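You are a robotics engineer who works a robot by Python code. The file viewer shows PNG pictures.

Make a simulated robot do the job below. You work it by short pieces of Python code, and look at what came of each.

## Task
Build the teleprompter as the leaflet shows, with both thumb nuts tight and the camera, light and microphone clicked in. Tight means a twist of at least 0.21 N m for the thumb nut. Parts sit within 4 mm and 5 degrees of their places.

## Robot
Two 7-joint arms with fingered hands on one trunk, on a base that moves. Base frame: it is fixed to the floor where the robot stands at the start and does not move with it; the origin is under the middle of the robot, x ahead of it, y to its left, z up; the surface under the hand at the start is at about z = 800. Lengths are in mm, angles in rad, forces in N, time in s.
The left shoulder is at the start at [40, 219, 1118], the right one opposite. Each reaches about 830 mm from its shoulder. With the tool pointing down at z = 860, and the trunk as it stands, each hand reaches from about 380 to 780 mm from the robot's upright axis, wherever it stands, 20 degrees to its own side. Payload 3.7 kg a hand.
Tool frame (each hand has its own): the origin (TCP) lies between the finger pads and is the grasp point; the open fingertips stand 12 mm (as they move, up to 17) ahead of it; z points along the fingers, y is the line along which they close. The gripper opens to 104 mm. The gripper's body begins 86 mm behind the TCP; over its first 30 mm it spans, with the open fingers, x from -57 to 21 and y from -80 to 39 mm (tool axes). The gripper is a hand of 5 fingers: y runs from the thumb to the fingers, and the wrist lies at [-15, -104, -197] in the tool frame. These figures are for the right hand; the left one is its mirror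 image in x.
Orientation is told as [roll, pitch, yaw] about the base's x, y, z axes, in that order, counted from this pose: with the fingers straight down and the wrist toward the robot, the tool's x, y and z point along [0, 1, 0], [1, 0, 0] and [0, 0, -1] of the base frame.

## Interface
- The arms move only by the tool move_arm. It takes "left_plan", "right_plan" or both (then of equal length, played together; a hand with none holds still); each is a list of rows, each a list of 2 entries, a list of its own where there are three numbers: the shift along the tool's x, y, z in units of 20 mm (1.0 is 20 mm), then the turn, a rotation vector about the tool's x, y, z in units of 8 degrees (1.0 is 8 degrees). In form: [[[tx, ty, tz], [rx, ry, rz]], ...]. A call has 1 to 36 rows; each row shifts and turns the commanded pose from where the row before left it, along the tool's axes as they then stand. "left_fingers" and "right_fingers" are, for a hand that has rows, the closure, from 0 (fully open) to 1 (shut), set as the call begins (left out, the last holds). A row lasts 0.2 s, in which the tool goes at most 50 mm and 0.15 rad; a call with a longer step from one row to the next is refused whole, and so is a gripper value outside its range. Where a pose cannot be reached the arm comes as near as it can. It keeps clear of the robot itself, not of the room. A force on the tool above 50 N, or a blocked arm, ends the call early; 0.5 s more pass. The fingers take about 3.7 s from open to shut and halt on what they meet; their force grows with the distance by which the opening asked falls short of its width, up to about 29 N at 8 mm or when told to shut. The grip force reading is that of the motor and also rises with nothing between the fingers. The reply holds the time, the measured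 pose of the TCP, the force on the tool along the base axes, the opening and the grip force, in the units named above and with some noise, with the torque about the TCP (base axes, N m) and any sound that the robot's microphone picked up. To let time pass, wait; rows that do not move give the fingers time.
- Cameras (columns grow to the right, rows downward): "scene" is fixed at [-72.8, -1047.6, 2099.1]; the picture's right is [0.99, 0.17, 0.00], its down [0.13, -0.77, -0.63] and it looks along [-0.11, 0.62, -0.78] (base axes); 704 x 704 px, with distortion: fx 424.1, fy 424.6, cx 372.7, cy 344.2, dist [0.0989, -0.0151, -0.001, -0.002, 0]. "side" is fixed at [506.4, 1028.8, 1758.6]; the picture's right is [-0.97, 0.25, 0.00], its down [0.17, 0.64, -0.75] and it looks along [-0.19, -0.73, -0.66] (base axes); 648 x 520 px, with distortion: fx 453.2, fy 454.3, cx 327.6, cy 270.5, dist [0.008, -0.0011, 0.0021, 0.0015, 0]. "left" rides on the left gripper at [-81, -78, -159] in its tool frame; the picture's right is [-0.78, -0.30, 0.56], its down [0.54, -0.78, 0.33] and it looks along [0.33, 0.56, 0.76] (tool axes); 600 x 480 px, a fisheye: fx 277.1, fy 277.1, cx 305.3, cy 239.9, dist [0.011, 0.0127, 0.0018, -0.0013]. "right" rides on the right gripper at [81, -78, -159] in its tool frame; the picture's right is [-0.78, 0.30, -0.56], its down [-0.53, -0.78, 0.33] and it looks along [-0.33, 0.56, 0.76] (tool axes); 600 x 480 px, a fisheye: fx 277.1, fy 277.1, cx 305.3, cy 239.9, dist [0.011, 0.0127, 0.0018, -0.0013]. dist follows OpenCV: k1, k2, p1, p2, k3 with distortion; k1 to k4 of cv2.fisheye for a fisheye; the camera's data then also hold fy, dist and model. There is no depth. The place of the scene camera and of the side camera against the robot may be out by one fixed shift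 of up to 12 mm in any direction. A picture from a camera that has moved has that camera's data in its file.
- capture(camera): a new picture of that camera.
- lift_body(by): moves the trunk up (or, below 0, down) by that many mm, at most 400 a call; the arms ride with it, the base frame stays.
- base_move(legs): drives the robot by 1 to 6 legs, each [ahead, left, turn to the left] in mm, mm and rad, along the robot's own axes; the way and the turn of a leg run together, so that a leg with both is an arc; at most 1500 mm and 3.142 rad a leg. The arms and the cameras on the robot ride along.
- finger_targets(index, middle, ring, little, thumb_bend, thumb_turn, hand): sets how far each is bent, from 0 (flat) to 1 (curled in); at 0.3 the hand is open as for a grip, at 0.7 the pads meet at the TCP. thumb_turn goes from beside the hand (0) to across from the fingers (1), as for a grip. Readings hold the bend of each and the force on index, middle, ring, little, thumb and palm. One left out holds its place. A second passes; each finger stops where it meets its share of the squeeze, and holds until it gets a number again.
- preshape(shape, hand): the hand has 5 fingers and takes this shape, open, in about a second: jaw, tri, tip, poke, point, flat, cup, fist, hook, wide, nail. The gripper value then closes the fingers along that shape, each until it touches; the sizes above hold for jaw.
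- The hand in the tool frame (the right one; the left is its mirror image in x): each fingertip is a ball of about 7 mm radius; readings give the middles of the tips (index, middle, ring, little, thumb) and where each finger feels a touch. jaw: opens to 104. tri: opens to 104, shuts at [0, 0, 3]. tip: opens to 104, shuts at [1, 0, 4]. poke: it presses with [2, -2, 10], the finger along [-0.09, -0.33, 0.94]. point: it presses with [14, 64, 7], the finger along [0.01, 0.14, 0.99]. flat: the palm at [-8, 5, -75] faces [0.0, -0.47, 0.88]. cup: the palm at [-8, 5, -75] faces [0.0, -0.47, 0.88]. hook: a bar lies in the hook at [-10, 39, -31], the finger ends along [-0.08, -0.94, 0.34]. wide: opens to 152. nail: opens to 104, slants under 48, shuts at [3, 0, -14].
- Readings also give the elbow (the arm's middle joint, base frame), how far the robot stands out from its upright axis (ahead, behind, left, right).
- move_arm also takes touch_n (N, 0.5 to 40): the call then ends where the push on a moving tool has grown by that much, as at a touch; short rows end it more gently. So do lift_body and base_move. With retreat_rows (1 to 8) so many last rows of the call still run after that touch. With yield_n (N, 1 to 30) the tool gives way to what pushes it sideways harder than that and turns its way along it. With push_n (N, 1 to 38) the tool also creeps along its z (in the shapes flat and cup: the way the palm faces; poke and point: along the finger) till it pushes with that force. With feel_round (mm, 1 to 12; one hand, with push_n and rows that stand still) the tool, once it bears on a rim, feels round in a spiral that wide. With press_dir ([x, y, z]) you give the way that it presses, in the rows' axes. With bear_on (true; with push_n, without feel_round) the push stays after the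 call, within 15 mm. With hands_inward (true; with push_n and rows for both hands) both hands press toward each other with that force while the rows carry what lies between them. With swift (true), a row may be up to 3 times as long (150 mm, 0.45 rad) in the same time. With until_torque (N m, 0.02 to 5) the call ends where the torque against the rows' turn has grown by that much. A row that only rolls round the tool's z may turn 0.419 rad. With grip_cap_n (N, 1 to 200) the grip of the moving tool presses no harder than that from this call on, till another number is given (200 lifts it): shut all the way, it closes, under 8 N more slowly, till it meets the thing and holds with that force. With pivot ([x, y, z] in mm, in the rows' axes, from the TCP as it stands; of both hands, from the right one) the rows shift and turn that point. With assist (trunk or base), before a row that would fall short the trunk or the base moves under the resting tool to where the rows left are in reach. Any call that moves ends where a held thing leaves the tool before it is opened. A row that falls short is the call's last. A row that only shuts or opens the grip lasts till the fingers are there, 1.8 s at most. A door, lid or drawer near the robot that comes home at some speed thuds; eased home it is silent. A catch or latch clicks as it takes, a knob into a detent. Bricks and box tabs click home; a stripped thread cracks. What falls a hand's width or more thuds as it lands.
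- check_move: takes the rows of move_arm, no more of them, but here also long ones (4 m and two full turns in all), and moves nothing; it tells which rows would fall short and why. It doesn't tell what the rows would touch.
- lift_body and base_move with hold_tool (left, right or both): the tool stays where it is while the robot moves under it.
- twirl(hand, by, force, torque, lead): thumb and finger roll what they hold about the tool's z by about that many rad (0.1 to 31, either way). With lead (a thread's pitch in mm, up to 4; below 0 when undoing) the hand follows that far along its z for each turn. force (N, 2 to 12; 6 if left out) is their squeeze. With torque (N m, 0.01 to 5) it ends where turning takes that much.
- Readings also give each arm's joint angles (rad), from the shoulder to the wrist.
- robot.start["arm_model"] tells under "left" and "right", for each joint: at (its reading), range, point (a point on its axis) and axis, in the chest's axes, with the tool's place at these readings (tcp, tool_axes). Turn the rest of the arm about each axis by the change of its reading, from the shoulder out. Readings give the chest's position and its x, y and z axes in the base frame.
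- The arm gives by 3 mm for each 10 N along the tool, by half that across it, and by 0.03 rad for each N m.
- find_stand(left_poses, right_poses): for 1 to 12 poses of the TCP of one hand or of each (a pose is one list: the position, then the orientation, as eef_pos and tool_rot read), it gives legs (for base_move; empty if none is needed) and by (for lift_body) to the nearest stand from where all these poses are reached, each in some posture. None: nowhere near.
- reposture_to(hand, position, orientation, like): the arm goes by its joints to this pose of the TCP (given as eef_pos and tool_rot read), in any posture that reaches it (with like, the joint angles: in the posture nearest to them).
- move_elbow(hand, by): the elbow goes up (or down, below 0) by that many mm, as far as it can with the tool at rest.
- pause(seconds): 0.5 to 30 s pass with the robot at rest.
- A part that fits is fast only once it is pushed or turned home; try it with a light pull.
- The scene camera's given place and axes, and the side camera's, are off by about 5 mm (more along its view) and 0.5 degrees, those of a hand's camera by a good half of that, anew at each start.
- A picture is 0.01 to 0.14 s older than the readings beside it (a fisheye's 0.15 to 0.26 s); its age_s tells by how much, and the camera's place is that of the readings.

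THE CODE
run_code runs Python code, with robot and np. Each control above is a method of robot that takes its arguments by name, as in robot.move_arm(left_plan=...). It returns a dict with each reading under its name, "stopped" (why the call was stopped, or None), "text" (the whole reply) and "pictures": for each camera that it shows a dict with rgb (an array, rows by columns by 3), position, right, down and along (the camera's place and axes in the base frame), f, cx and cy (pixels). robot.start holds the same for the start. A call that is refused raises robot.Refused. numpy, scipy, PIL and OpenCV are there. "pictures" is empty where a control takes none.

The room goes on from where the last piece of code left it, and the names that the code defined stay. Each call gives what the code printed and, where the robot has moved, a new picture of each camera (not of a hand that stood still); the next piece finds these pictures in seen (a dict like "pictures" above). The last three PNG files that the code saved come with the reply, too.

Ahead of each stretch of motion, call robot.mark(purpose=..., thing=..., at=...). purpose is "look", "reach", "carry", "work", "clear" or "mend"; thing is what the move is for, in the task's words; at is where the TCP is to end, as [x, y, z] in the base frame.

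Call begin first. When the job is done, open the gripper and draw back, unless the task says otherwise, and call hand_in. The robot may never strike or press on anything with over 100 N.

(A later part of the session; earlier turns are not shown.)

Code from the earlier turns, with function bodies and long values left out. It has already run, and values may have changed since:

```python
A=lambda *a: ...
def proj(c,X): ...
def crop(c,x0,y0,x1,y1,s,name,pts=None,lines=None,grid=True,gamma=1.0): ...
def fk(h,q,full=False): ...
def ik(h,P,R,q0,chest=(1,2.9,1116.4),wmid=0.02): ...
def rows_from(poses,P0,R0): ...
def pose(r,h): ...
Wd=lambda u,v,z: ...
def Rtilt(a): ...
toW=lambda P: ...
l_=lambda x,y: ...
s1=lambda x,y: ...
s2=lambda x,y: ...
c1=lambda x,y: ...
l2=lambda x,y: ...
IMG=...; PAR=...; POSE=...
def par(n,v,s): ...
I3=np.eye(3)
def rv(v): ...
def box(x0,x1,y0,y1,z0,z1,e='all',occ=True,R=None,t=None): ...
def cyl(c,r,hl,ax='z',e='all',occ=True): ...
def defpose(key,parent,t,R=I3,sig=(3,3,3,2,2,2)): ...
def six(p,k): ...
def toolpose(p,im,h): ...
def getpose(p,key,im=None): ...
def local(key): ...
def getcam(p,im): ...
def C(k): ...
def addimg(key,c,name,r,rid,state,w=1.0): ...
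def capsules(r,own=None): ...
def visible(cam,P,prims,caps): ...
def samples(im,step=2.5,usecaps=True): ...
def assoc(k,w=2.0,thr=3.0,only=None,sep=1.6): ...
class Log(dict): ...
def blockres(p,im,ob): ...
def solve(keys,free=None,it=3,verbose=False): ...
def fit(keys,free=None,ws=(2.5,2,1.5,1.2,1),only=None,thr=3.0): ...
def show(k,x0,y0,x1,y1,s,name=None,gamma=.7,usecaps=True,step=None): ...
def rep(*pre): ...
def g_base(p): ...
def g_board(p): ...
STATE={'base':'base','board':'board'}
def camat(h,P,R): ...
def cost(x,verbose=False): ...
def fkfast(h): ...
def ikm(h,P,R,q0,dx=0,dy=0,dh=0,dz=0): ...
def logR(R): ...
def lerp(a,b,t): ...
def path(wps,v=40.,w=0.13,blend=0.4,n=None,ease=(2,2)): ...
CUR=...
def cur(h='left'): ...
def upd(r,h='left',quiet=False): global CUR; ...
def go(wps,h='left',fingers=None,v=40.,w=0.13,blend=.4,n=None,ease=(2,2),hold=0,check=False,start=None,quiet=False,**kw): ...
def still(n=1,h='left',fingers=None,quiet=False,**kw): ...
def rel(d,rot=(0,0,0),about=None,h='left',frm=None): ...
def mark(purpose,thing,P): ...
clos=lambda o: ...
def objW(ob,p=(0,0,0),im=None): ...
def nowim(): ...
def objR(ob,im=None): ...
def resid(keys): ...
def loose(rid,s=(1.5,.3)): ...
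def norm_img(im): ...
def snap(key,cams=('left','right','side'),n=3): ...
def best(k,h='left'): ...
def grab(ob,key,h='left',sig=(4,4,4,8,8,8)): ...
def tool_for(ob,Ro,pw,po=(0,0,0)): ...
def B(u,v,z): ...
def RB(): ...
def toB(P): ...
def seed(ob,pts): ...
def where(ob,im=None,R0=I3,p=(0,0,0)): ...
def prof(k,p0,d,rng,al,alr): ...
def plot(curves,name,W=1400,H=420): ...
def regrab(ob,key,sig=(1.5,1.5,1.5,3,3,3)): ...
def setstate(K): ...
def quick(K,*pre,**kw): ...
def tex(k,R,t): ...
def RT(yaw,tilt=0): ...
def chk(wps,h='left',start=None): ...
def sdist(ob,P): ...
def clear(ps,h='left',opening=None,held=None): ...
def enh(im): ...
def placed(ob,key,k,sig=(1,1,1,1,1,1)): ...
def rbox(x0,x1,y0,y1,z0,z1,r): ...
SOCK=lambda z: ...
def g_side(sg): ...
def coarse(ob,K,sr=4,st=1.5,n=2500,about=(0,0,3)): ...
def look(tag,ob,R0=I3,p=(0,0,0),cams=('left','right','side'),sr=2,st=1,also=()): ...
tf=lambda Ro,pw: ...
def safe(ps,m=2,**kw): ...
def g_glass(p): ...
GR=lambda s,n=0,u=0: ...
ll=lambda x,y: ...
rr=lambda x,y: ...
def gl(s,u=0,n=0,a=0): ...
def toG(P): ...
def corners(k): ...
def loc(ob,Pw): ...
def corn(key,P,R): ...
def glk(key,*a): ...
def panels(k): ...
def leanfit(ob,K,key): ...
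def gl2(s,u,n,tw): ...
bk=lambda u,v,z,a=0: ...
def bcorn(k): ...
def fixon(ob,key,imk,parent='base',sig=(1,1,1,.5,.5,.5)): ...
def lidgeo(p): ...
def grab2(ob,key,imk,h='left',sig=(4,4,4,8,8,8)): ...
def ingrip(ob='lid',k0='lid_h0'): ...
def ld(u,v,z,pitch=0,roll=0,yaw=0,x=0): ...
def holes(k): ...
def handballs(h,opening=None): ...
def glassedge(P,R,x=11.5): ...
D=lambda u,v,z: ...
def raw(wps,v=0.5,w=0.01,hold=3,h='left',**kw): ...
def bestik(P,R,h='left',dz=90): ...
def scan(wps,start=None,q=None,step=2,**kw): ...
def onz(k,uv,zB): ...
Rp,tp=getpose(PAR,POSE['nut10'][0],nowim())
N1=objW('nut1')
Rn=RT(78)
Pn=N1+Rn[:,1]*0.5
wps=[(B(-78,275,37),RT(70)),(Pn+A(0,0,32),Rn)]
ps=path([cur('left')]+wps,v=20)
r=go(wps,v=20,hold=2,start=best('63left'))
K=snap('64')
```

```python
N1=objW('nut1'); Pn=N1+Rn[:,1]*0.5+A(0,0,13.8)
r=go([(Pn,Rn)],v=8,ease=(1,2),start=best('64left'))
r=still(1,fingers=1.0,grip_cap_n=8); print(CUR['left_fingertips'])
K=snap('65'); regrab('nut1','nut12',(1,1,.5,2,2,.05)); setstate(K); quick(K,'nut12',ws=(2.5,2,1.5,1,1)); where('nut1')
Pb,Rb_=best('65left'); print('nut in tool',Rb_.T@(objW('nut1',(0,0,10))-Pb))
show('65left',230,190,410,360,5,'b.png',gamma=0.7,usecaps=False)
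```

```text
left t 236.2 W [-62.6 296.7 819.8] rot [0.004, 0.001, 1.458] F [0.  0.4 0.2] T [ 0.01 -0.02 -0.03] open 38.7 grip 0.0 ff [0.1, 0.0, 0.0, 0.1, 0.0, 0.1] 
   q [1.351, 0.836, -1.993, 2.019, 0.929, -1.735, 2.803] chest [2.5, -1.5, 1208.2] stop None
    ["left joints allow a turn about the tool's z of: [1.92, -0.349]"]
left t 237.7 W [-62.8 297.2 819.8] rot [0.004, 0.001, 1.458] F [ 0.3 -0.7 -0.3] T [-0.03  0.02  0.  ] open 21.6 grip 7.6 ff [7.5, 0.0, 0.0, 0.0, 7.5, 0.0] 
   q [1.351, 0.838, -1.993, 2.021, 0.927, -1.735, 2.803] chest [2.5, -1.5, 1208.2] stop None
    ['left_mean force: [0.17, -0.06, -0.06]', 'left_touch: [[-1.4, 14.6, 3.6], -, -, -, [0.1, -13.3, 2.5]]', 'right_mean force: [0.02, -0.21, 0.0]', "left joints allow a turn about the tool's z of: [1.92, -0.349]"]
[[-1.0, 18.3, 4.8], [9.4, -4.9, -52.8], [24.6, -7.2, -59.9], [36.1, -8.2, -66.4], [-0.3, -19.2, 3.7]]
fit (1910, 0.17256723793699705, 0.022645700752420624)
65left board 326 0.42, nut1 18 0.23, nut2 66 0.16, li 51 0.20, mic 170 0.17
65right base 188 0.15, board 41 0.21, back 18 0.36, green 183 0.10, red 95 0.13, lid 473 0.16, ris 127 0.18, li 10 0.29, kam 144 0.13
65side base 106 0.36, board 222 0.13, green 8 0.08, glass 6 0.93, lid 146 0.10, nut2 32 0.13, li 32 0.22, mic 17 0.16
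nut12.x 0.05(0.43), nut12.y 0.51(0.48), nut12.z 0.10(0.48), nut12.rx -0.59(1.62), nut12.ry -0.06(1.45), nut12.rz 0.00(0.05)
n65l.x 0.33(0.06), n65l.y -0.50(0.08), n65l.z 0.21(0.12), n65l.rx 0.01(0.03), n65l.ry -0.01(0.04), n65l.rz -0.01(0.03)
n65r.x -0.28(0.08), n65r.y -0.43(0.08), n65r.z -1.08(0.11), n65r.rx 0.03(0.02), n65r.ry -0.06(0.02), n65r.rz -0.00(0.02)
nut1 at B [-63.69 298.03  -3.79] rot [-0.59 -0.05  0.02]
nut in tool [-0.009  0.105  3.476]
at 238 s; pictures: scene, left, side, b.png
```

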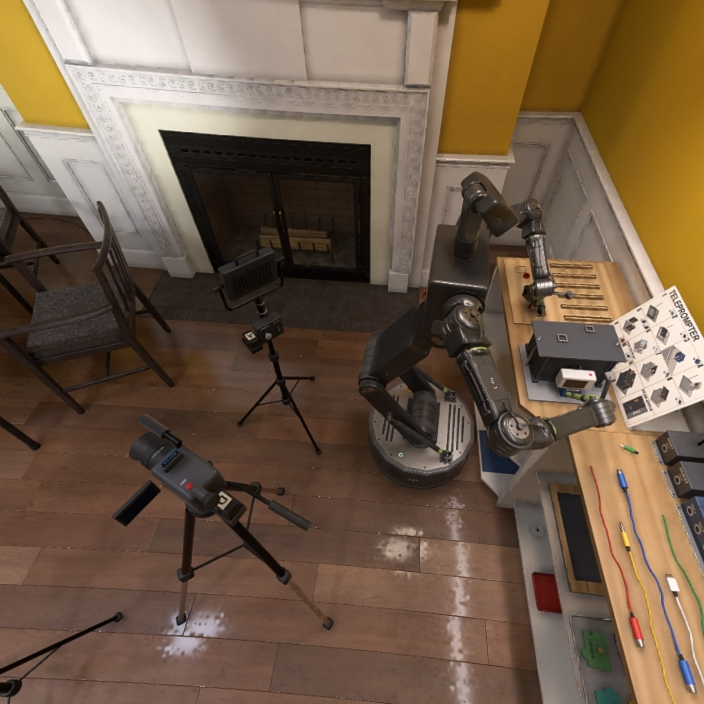

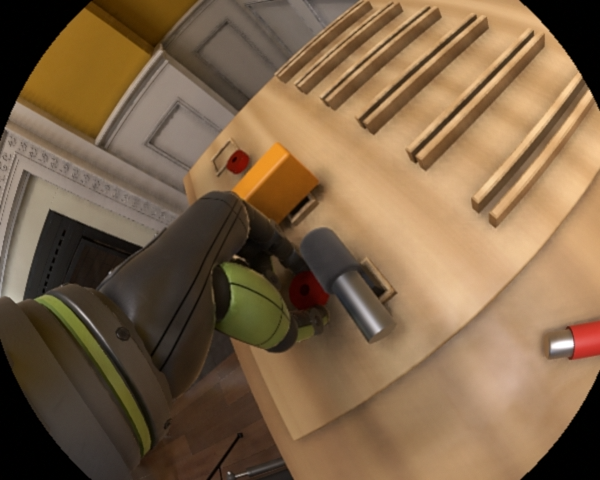

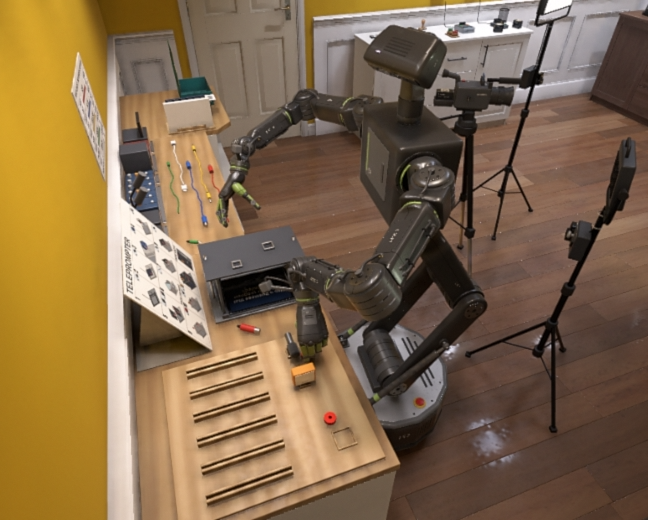

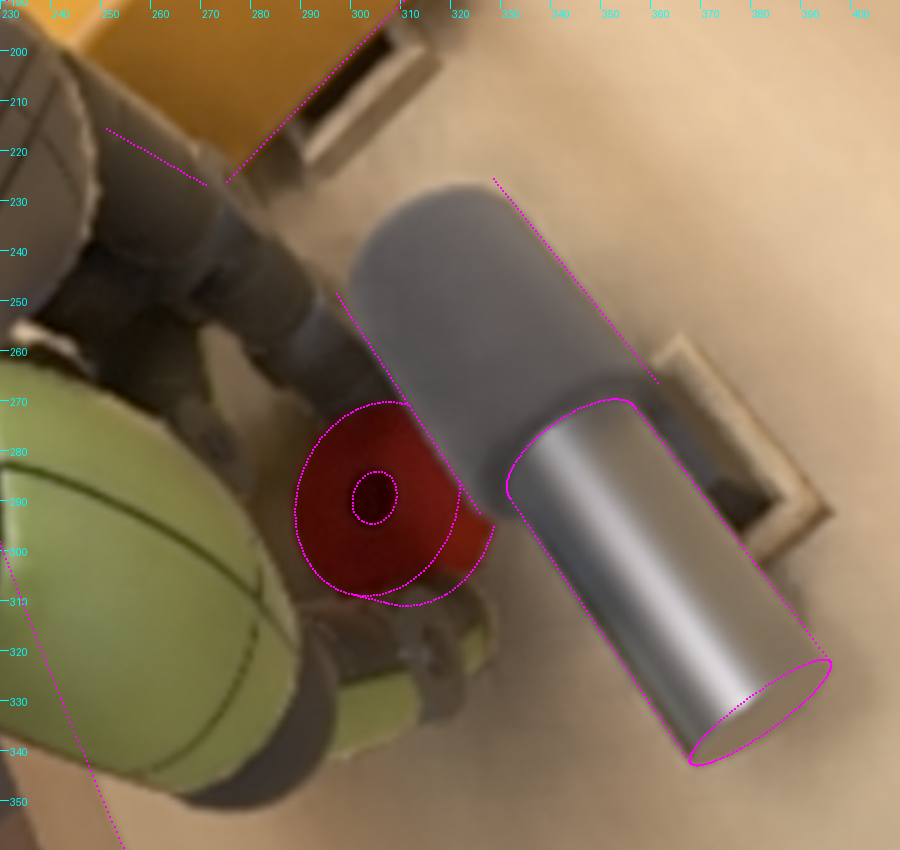

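```python
grab2('nut1','nut1_h','65left')
P0,R0=cur('left'); RU=PAR['B_ru']
wps=[(P0+D(-4,-2,56),R0),(B(-25,165,190),RT(42)),(B(-75,60,205),RT(32)),(B(-RU,0,198),RT(30)),(B(-RU,0,182),RT(30))]
ps=path([(P0,R0)]+wps); print(len(ps)); safe(ps[1:],held='nut1',m=3); assert chk(wps)
mark('carry','thumb nut',B(-RU,0,175))
r=go(wps,hold=3,ease=(3,2))
K=look('66','nut1',sr=0); Rl_,tl_=local(STATE['nut1']); print('axis in B',RB().T@objR('nut1',IMG['66left'])[:,2],'nut in tool',tl_+Rl_[:,2]*10)
show('66left',250,220,390,350,7,'a.png',gamma=0.7,usecaps=False); show('66right',0,295,90,375,11,'b.png',gamma=0.7,usecaps=False)
```

```text
14
hand clearance: base 13.6@12, board 37.3@0, red 25.4@12, glass 48.1@8, lid 19.4@12, li 35.9@0, mic 11.9@0 of 13
nut1 clearance: base 11.5@12, board 40.8@0, back 56.1@12, red 29.2@12, glass 50.7@8, lid 22.8@12, li 51.6@0, mic 9.3@0 of 13
every row is in reach
left t 242.0 W [-125.4   -1.2  992.1] rot [-0.002, 0.0, 0.621] F [ 0.2 -0.5 -1.5] T [-0.02 -0.01  0.  ] open 22.0 grip 7.5 ff [7.4, 0.0, 0.1, 0.1, 7.4, 0.0] 
   q [1.876, 0.0, -1.854, 2.103, 1.41, -1.758, 2.688] chest [2.4, -2.1, 1208.8] stop None
    ['left_mean force: [-0.19, -0.01, -0.32]', 'left_touch: [[-0.6, 13.6, 3.4], -, -, -, [0.6, -13.2, 2.9]]', 'right_mean force: [0.06, 0.09, 0.15]', "left joints allow a turn about the tool's z of: [1.92, -0.698]"]
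fit (2165, 0.18172442139978862, 0.06809052603648828)
fit (2278, 0.1804042975228332, 0.026011743040108393)
66left base 291 0.22, board 68 0.48, back 29 0.62, green 1 0.13, red 69 0.19, lid 252 0.20, ris 33 0.14, nut1 53 0.20, kam 110 0.39
66right base 184 0.18, board 84 0.20, back 18 0.34, green 187 0.08, red 92 0.12, lid 451 0.16, ris 129 0.24, nut1 47 0.13, nut2 6 0.17, li 18 0.18, kam 142 0.14
66side base 136 0.35, board 242 0.14, green 8 0.10, red 12 0.11, lid 158 0.10, nut1 14 0.18, nut2 32 0.11, li 31 0.12, mic 20 0.32
nut1_66.x -0.39(0.19), nut1_66.y 0.04(0.33), nut1_66.z -0.78(0.23), nut1_66.rx -0.03(1.00), nut1_66.ry 0.53(0.60), nut1_66.rz 0.01(3.00)
n66l.x -0.84(0.08), n66l.y -0.30(0.11), n66l.z -0.51(0.14), n66l.rx 0.05(0.03), n66l.ry 0.04(0.03), n66l.rz -0.06(0.03)
n66r.x 0.22(0.08), n66r.y 0.39(0.08), n66r.z -0.35(0.10), n66r.rx 0.04(0.02), n66r.ry -0.03(0.02), n66r.rz -0.05(0.02)
nut1 at B [-127.22   -1.28  167.53] rot [ -0.47   0.43 -48.06]
axis in B [0.01  0.004 1.   ] nut in tool [-0.496  0.136  2.699]
at 242 s; pictures: scene, left, side, a.png, b.png
```

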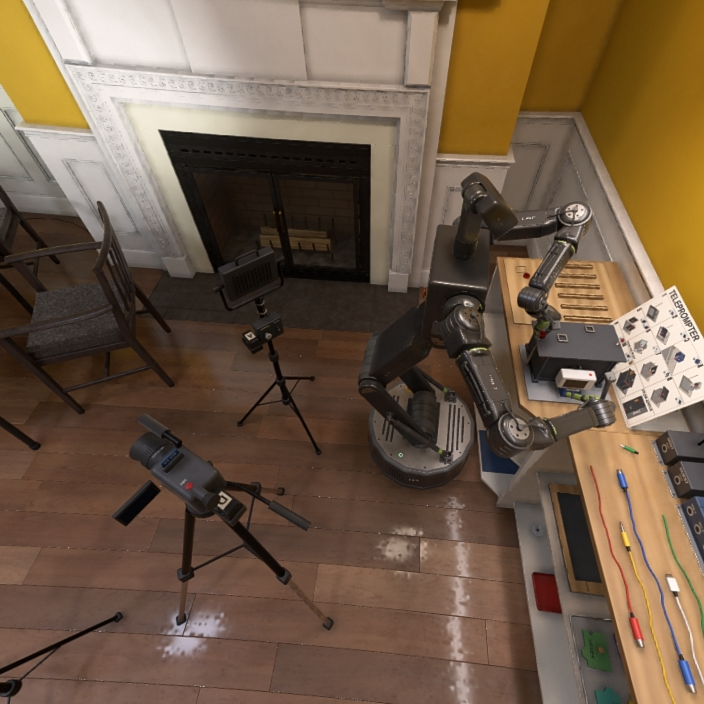

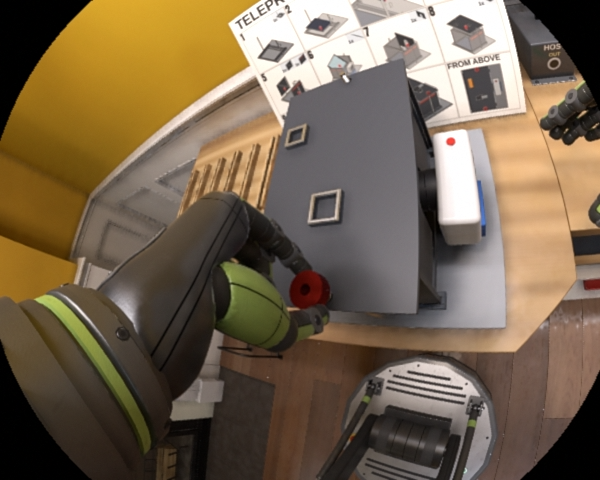

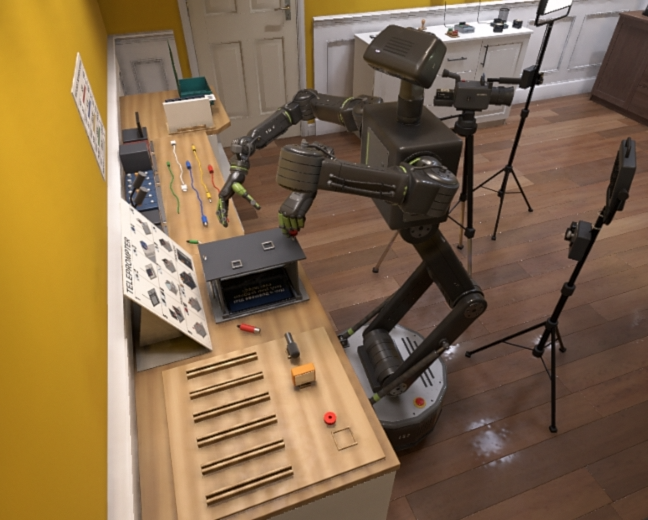

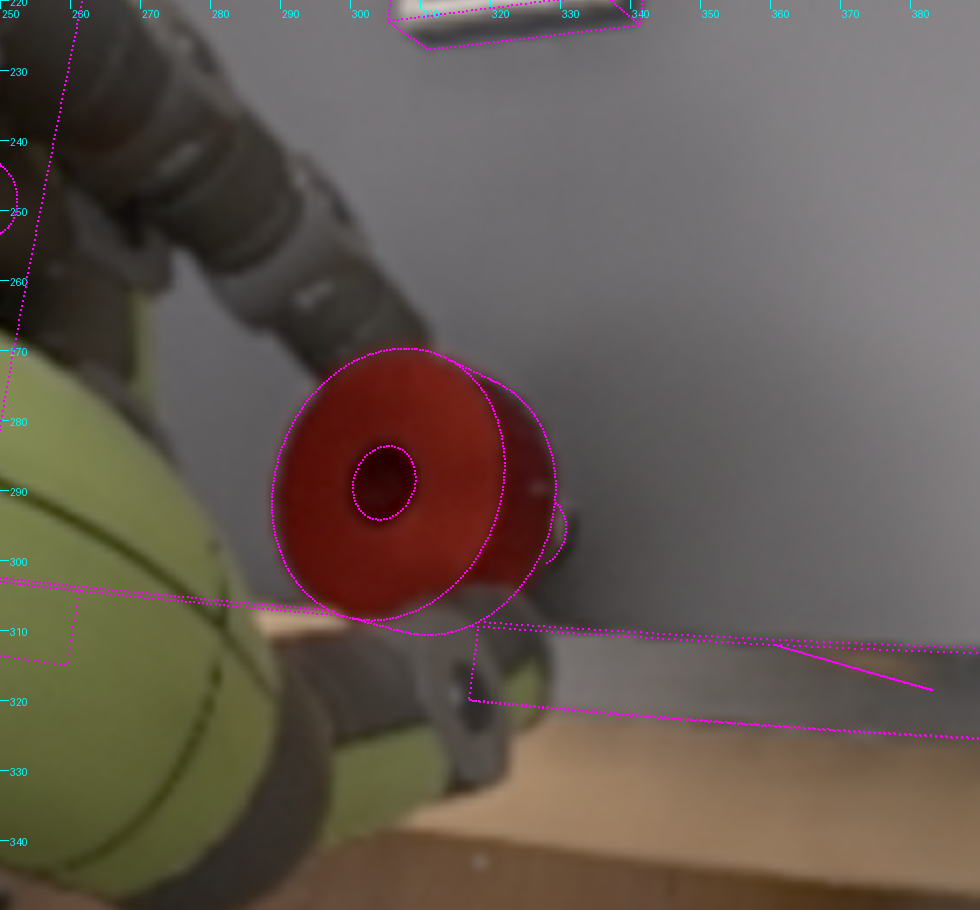

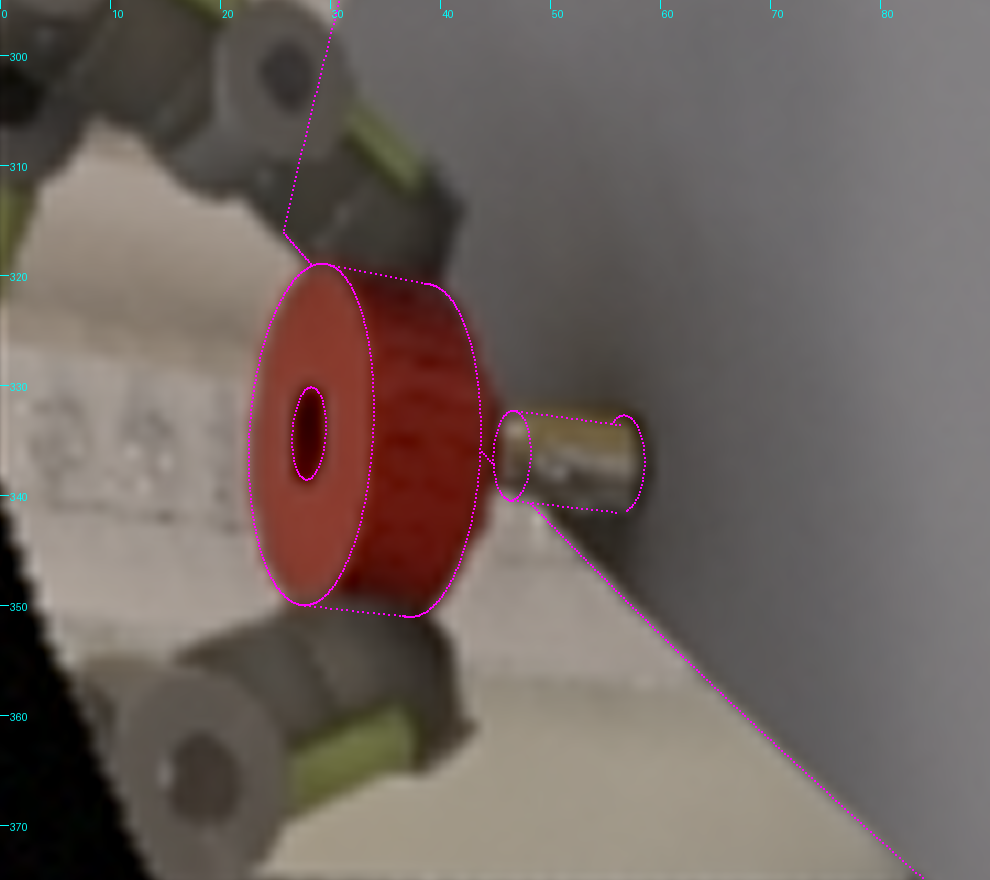

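```python
def nutto(ob,u,v,z,R):
    Rl_,tl_=local(STATE[ob]); return B(u,v,z)-R@tl_,R
def nutrep(ob,k):
    Rl_,tl_=local(STATE[ob]); print('axis in B',(RB().T@objR(ob,IMG[k])[:,2]).round(3),'nut in tool',(tl_+Rl_[:,2]*10).round(2),'tcp',toB(best(k)[0]).round(2))
wps=[nutto('nut1',-RU,0,164.5,RT(30)),nutto('nut1',-RU,0,152,RT(30))]
r=go(wps,v=1.2,ease=(1,1),start=best('66left'),touch_n=3)
r=robot.pause(seconds=0.5); upd(r,'left')
K=look('67','nut1',sr=0); nutrep('nut1','67left')
show('67left',250,220,390,350,7,'a.png',gamma=0.7,usecaps=False); show('67right',0,295,90,375,11,'b.png',gamma=0.7,usecaps=False)
```

```text
left t 245.9 W [-125.5   -0.4  980. ] rot [-0.002, 0.0, 0.621] F [ 0.1 -2.4  0. ] T [ 0.01  0.03 -0.01] open 22.3 grip 8.2 ff [6.7, 0.0, 0.1, 0.1, 8.3, 0.1] 
   q [1.852, -0.003, -1.881, 2.107, 1.381, -1.747, 2.705] chest [1.9, -4.0, 1209.0] stop stopped in row 15 (left hand): the force on the tool changed by as much as was asked; the commanded pose now lies on the row's line, as far along as the tool got
    ['left_touch: [[-1.0, 13.6, 3.3], -, -, -, [-0.1, -14.1, 2.6]]', "left joints allow a turn about the tool's z of: [2.094, -0.524]", "stopped in row 15 (left hand): the force on the tool changed by as much as was asked; the commanded pose now lies on the row's line, as far along as the tool got"]
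left t 246.4 W [-125.5   -0.3  980. ] rot [-0.002, 0.002, 0.621] F [ 0.5 -2.4  0.7] T [-0.   -0.01  0.01] open 22.3 grip 7.8 ff [6.4, 0.0, 0.0, 0.0, 8.4, 0.0] 
   q [1.852, -0.003, -1.881, 2.107, 1.381, -1.747, 2.705] chest [2.0, -4.0, 1209.0] stop None
    ['left_mean force: [0.25, -2.85, 0.2]', 'left_touch: [[-1.2, 12.5, 4.3], -, -, -, [0.1, -14.2, 3.4]]', 'right_mean force: [0.02, -0.33, 0.31]']
fit (2220, 0.177001769339438, 0.1464303069525239)
fit (2336, 0.17625556346665155, 0.04056486227495385)
67left base 303 0.24, board 73 0.50, back 26 0.62, green 1 0.01, red 70 0.11, lid 266 0.18, ris 50 0.17, nut1 51 0.17, kam 125 0.29
67right base 175 0.18, board 85 0.22, back 18 0.33, green 187 0.10, red 95 0.12, lid 445 0.16, ris 131 0.18, nut1 51 0.13, nut2 6 0.19, li 18 0.23, kam 143 0.14
67side base 134 0.36, board 242 0.13, green 9 0.14, red 12 0.11, lid 152 0.09, nut1 17 0.42, nut2 32 0.11, li 31 0.13, mic 20 0.31
nut1_67.x -0.83(0.20), nut1_67.y -0.36(0.34), nut1_67.z 0.01(0.23), nut1_67.rx -0.57(1.08), nut1_67.ry 0.08(0.63), nut1_67.rz 0.00(3.00)
n67l.x 0.30(0.08), n67l.y -0.26(0.10), n67l.z -0.22(0.13), n67l.rx 0.01(0.03), n67l.ry -0.01(0.03), n67l.rz -0.01(0.03)
n67r.x 0.30(0.08), n67r.y 0.37(0.08), n67r.z -0.32(0.11), n67r.rx 0.04(0.02), n67r.ry -0.02(0.02), n67r.rz -0.04(0.02)
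nut1 at B [-126.57   -0.31  155.45] rot [  0.01   0.21 -48.01]
axis in B [ 0.003 -0.002  1.   ] nut in tool [-1.34 -0.33  2.71] tcp [-126.93    1.    168.16]
at 246 s; pictures: scene, left, side, a.png, b.png
```

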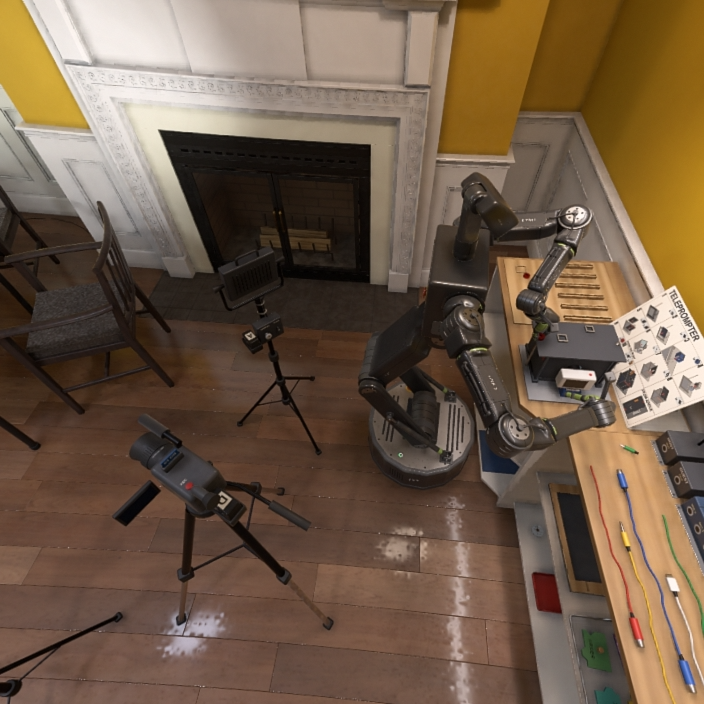

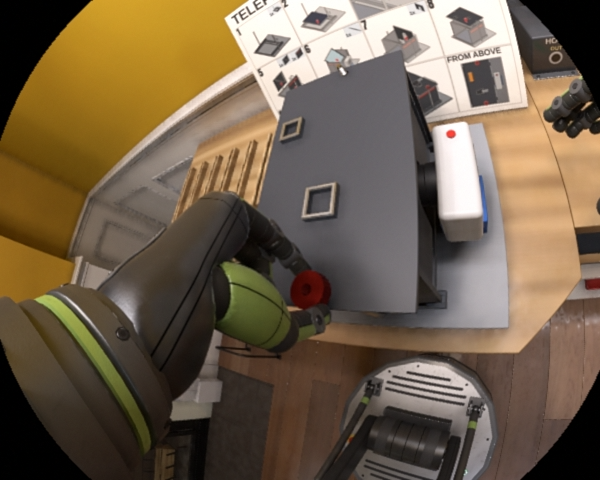

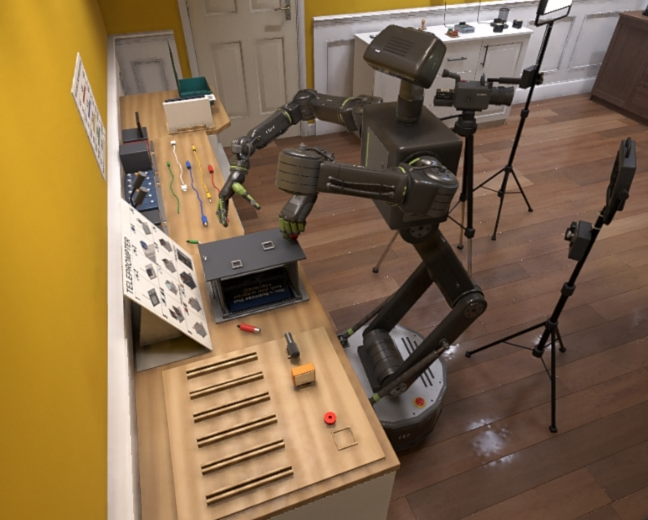

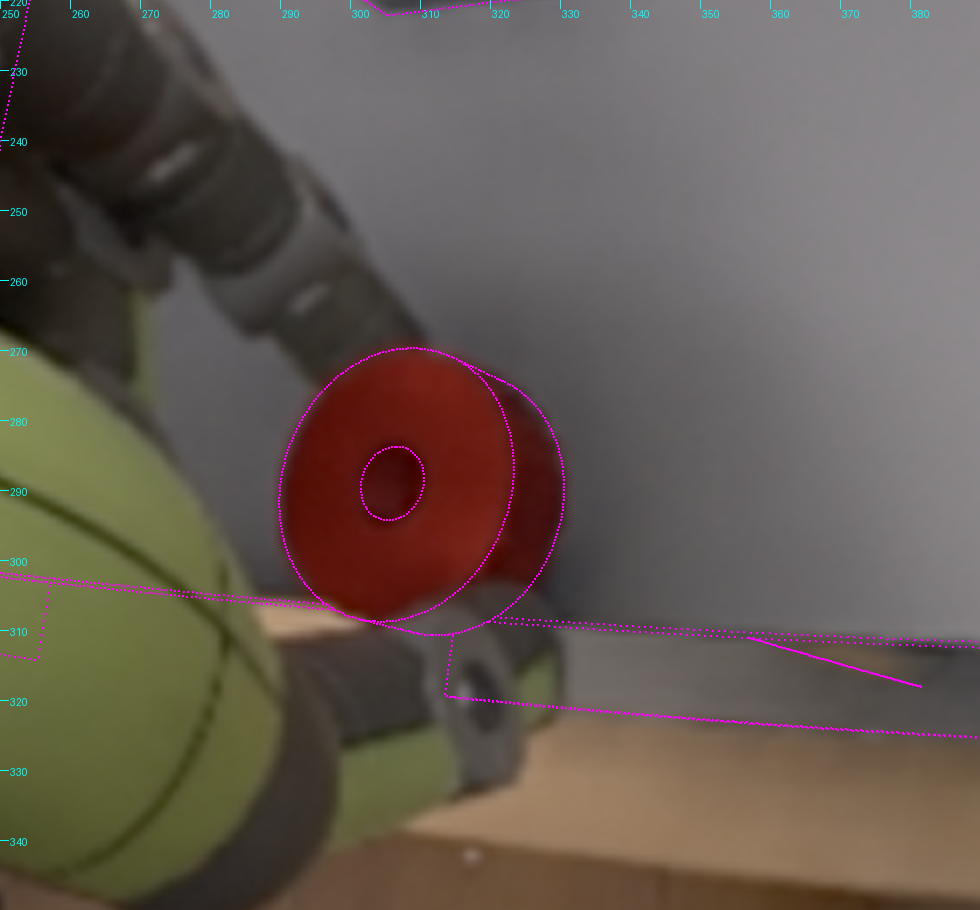

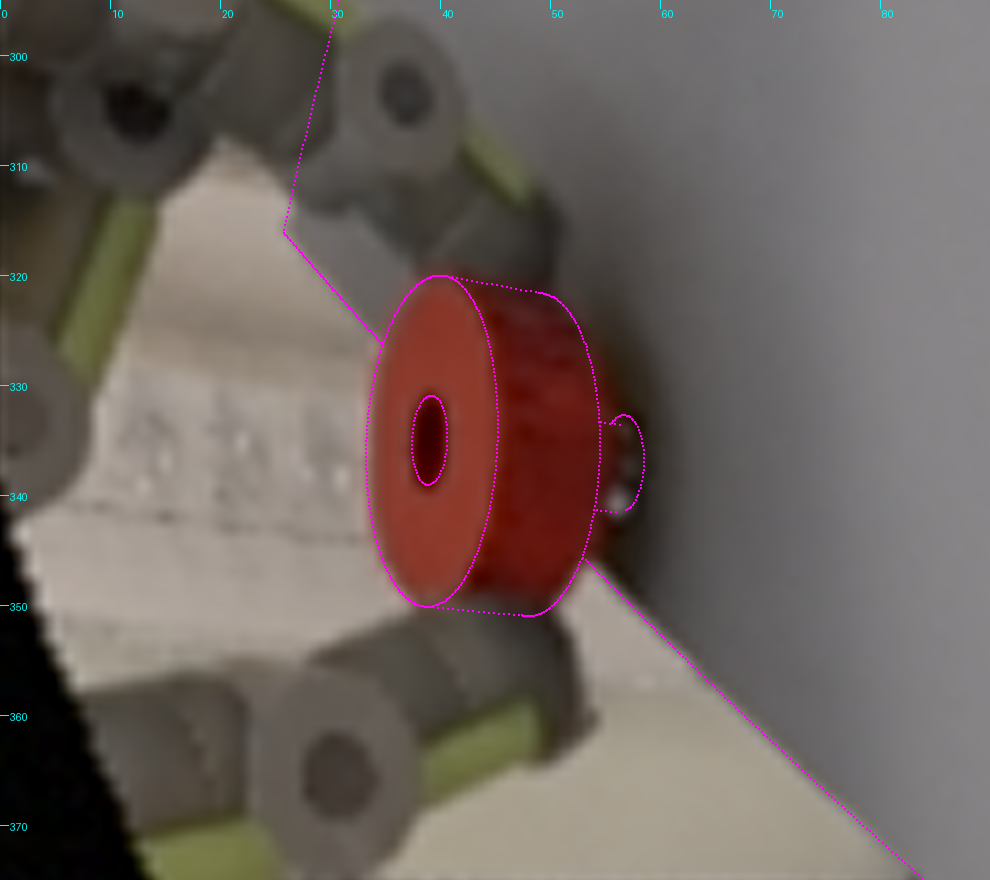

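```python
P0,R0=cur('left')
mark('work','thumb nut',B(-RU,0,163.5))
r=robot.move_arm(left_plan=rows_from([(P0+D(0.2,-1.2,0),R0)],P0,R0),left_fingers=clos(21),grip_cap_n=200); upd(r,'left')
def tw(**kw):
    r=robot.twirl(hand='left',**kw); upd(r,'left')
    print([l for l in r['text'].split('\n') if not l.startswith(('left_','right_','chest','robot','stands','trunk','t:'))]); return r
r=tw(by=12.6,lead=1.25,torque=0.28)
print(CUR['left_fingertips'])
K=look('68','nut1',sr=1,st=1.2); nutrep('nut1','68left')
show('68left',250,220,390,350,7,'a.png',gamma=0.7,usecaps=False); show('68right',0,295,90,375,11,'b.png',gamma=0.7,usecaps=False)
```

```text
left t 247.1 W [-125.9    0.2  979.3] rot [0.002, -0.006, 0.617] F [ 0.5 -1.9 -0.1] T [0.01 0.02 0.03] open 22.1 grip 4.2 ff [5.3, 0.1, 0.1, 0.0, 6.0, 0.0] 
   q [1.852, -0.012, -1.881, 2.103, 1.381, -1.752, 2.702] chest [2.1, -3.6, 1209.0] stop None
    ['left_touch: [[-1.0, 14.3, 4.9], -, -, -, [1.4, -14.4, 3.3]]', "left joints allow a turn about the tool's z of: [2.094, -0.349]"]
left t 285.1 W [-126.3   -0.8  976.1] rot [0.001, -0.005, 0.616] F [-0.8 -0.3  0. ] T [-0.01 -0.01  0.  ] open 30.2 grip 0.0 ff [0.1, 0.0, 0.0, 0.0, 0.1, 0.0] 
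   q [1.847, -0.014, -1.887, 2.101, 1.375, -1.749, 2.704] chest [1.4, -2.3, 1209.4] stop None
    ['fingers rolled: 12.549', 'strokes: 19']
['fingers rolled: 12.549', 'strokes: 19']
[[-0.5, 23.9, 3.6], [9.4, -2.4, -51.5], [24.9, -4.9, -59.9], [36.3, -7.5, -65.2], [0.8, -24.1, 3.1]]
fit (2187, 0.1744049821475019, 0.07188112040090926)
coarse [-0.   0.2  1.  -0.  -0.1  0. ] 68 70
fit (2368, 0.18083990808731076, 0.06079255333159454)
68left base 304 0.25, board 64 0.24, back 28 0.65, green 1 0.48, red 72 0.21, lid 277 0.17, ris 35 0.11, nut1 81 0.19, kam 110 0.27
68right base 173 0.15, board 85 0.21, back 18 0.31, green 192 0.13, red 95 0.15, lid 450 0.17, ris 130 0.17, nut1 68 0.11, nut2 6 0.18, li 18 0.21, kam 143 0.13
68side base 134 0.38, board 243 0.13, green 9 0.20, red 12 0.11, glass 11 0.85, lid 152 0.10, nut1 18 0.23, nut2 32 0.10, li 31 0.12, mic 20 0.30
nut1_68.x 0.01(0.21), nut1_68.y -0.18(0.26), nut1_68.z -0.08(0.24), nut1_68.rx 0.45(0.86), nut1_68.ry -0.21(0.70), nut1_68.rz -0.00(3.00)
n68l.x 0.58(0.08), n68l.y 0.25(0.10), n68l.z 0.92(0.13), n68l.rx 0.02(0.03), n68l.ry 0.05(0.03), n68l.rz -0.02(0.03)
n68r.x 0.39(0.08), n68r.y 0.36(0.08), n68r.z -0.35(0.11), n68r.rx 0.05(0.02), n68r.ry 0.03(0.02), n68r.rz -0.07(0.02)
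nut1 at B [-126.69   -0.45  151.94] rot [ -0.05   0.16 -48.32]
axis in B [ 0.003 -0.     1.   ] nut in tool [-1.31 -0.2   3.64] tcp [-127.15    0.77  165.58]
at 285 s; pictures: scene, left, side, a.png, b.png
```

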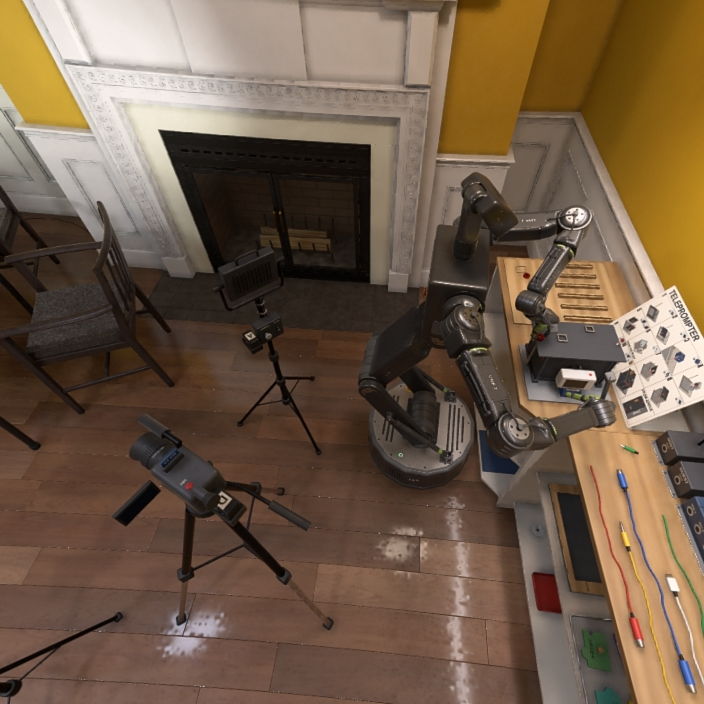

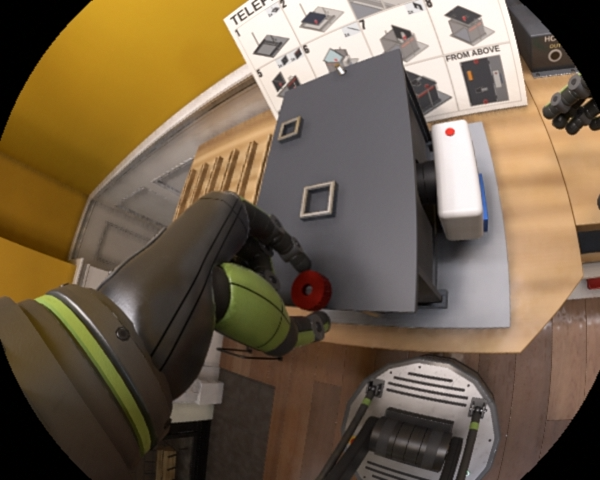

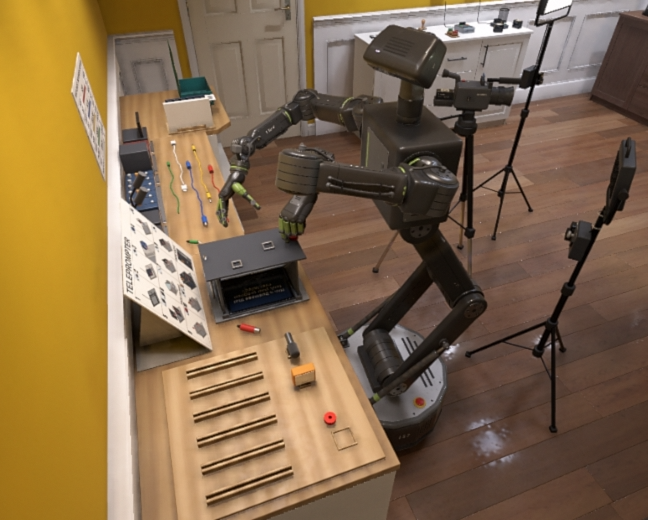

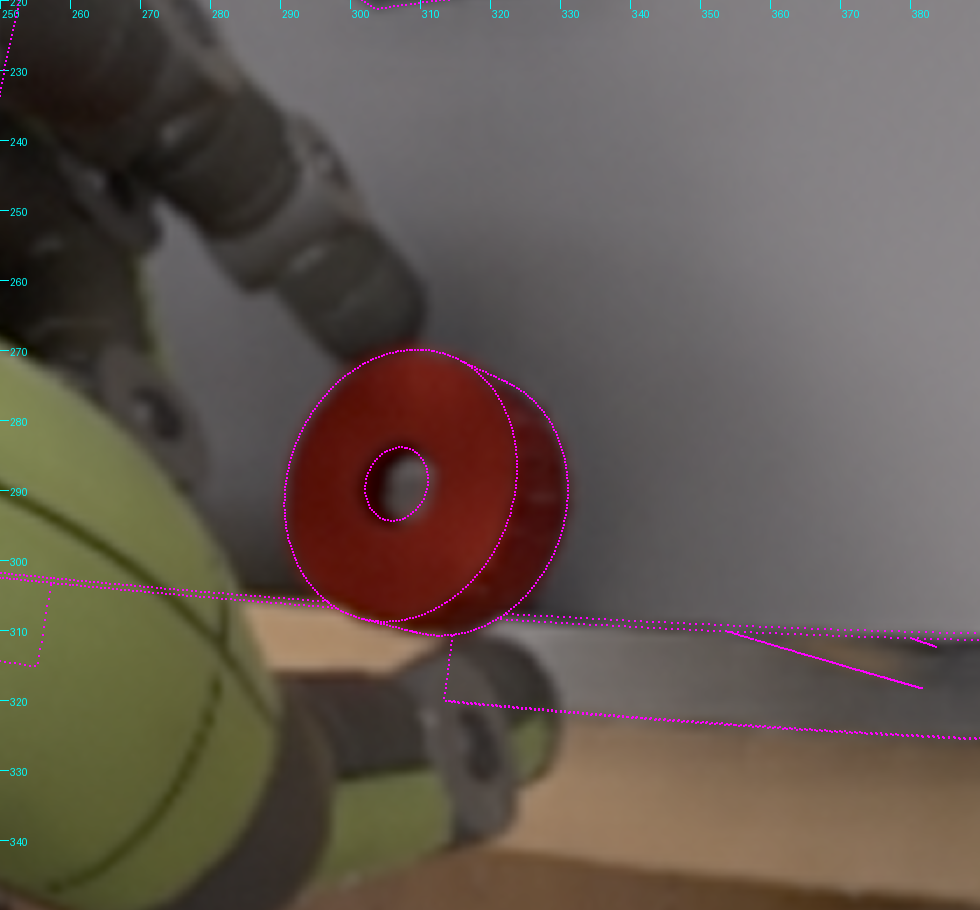

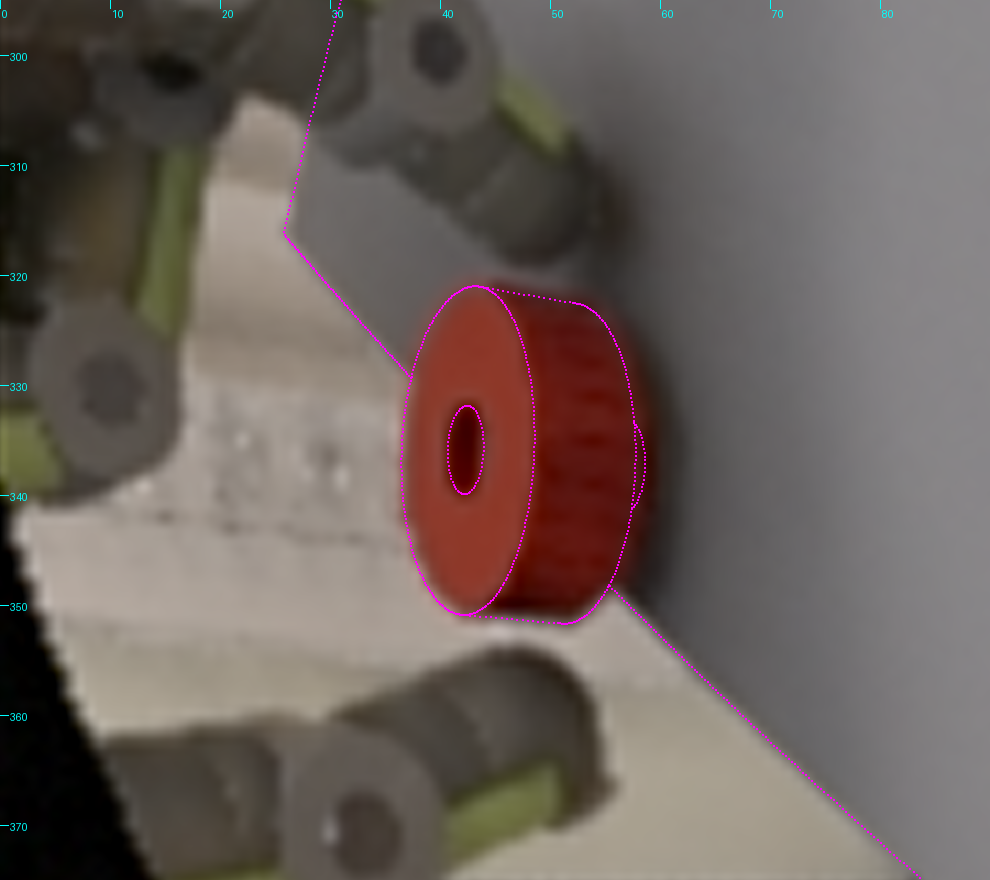

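```python
r=tw(by=12,lead=1.25,torque=0.28)
print(CUR['left_fingertips'])
K=look('69','nut1',sr=1,st=1.2); nutrep('nut1','69left')
show('69left',250,220,390,350,7,'a.png',gamma=0.7,usecaps=False); show('69right',0,295,90,375,11,'b.png',gamma=0.7,usecaps=False)
```

```text
left t 337.4 W [-119.1    1.7  974.5] rot [0.008, -0.001, -0.813] F [-0.1  0.   4.8] T [-0.05 -0.02 -0.02] open 35.6 grip 0.0 ff [4.1, 0.0, 0.0, 0.0, 0.1, 0.0] 
   q [1.838, 0.499, -1.984, 2.334, 0.871, -0.932, 1.309] chest [2.5, -1.2, 1208.7] stop None
    ['left_mean force: [0.56, 1.06, 3.94]', 'left_touch: [[-3.1, 26.9, 12.2], -, -, -, -]', 'right_mean force: [-0.04, 0.0, 0.09]', 'fingers rolled: 11.99', 'strokes: 19']
['fingers rolled: 11.99', 'strokes: 19']
[[0.6, 24.9, 3.6], [8.9, -4.3, -48.3], [24.3, -8.0, -56.8], [37.1, -7.8, -62.0], [-0.7, -24.0, 2.8]]
fit (1573, 0.17903181757736064, 0.037257122521980504)
coarse [-4.2 -1.8  0.6 -0.2  0.7 -0.3] 34 55
fit (1730, 0.19011100082828786, 0.1241606773945685)
69left base 263 0.26, board 80 0.08, red 65 0.09, lid 116 0.35, nut1 91 0.24, mic 29 0.22, kam 48 0.12
69right base 169 0.13, board 75 0.28, back 18 0.41, green 187 0.22, red 91 0.14, lid 137 0.51, ris 130 0.15, nut1 47 0.24, nut2 6 0.08, li 16 0.14, kam 143 0.13
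69side base 134 0.32, board 244 0.13, green 9 0.13, red 12 0.12, lid 82 0.42, nut1 19 0.22, nut2 32 0.11, li 32 0.14, mic 20 0.28
nut1_69.x -1.31(0.23), nut1_69.y 0.01(0.27), nut1_69.z -1.38(0.23), nut1_69.rx -0.87(0.96), nut1_69.ry -0.50(1.00), nut1_69.rz 0.01(3.00)
n69l.x -0.37(0.10), n69l.y -0.50(0.08), n69l.z -0.88(0.14), n69l.rx 0.06(0.03), n69l.ry -0.07(0.03), n69l.rz -0.14(0.03)
n69r.x 0.43(0.08), n69r.y 0.37(0.08), n69r.z -0.53(0.13), n69r.rx 0.05(0.02), n69r.ry 0.00(0.03), n69r.rz -0.07(0.02)
nut1 at B [-126.89   -0.23  149.15] rot [   0.99   -0.69 -130.06]
axis in B [-0.017  0.003  1.   ] nut in tool [-6.73 -2.18  2.84] tcp [-120.42    2.19  162.05]
at 337 s; pictures: scene, left, side, a.png, b.png
```

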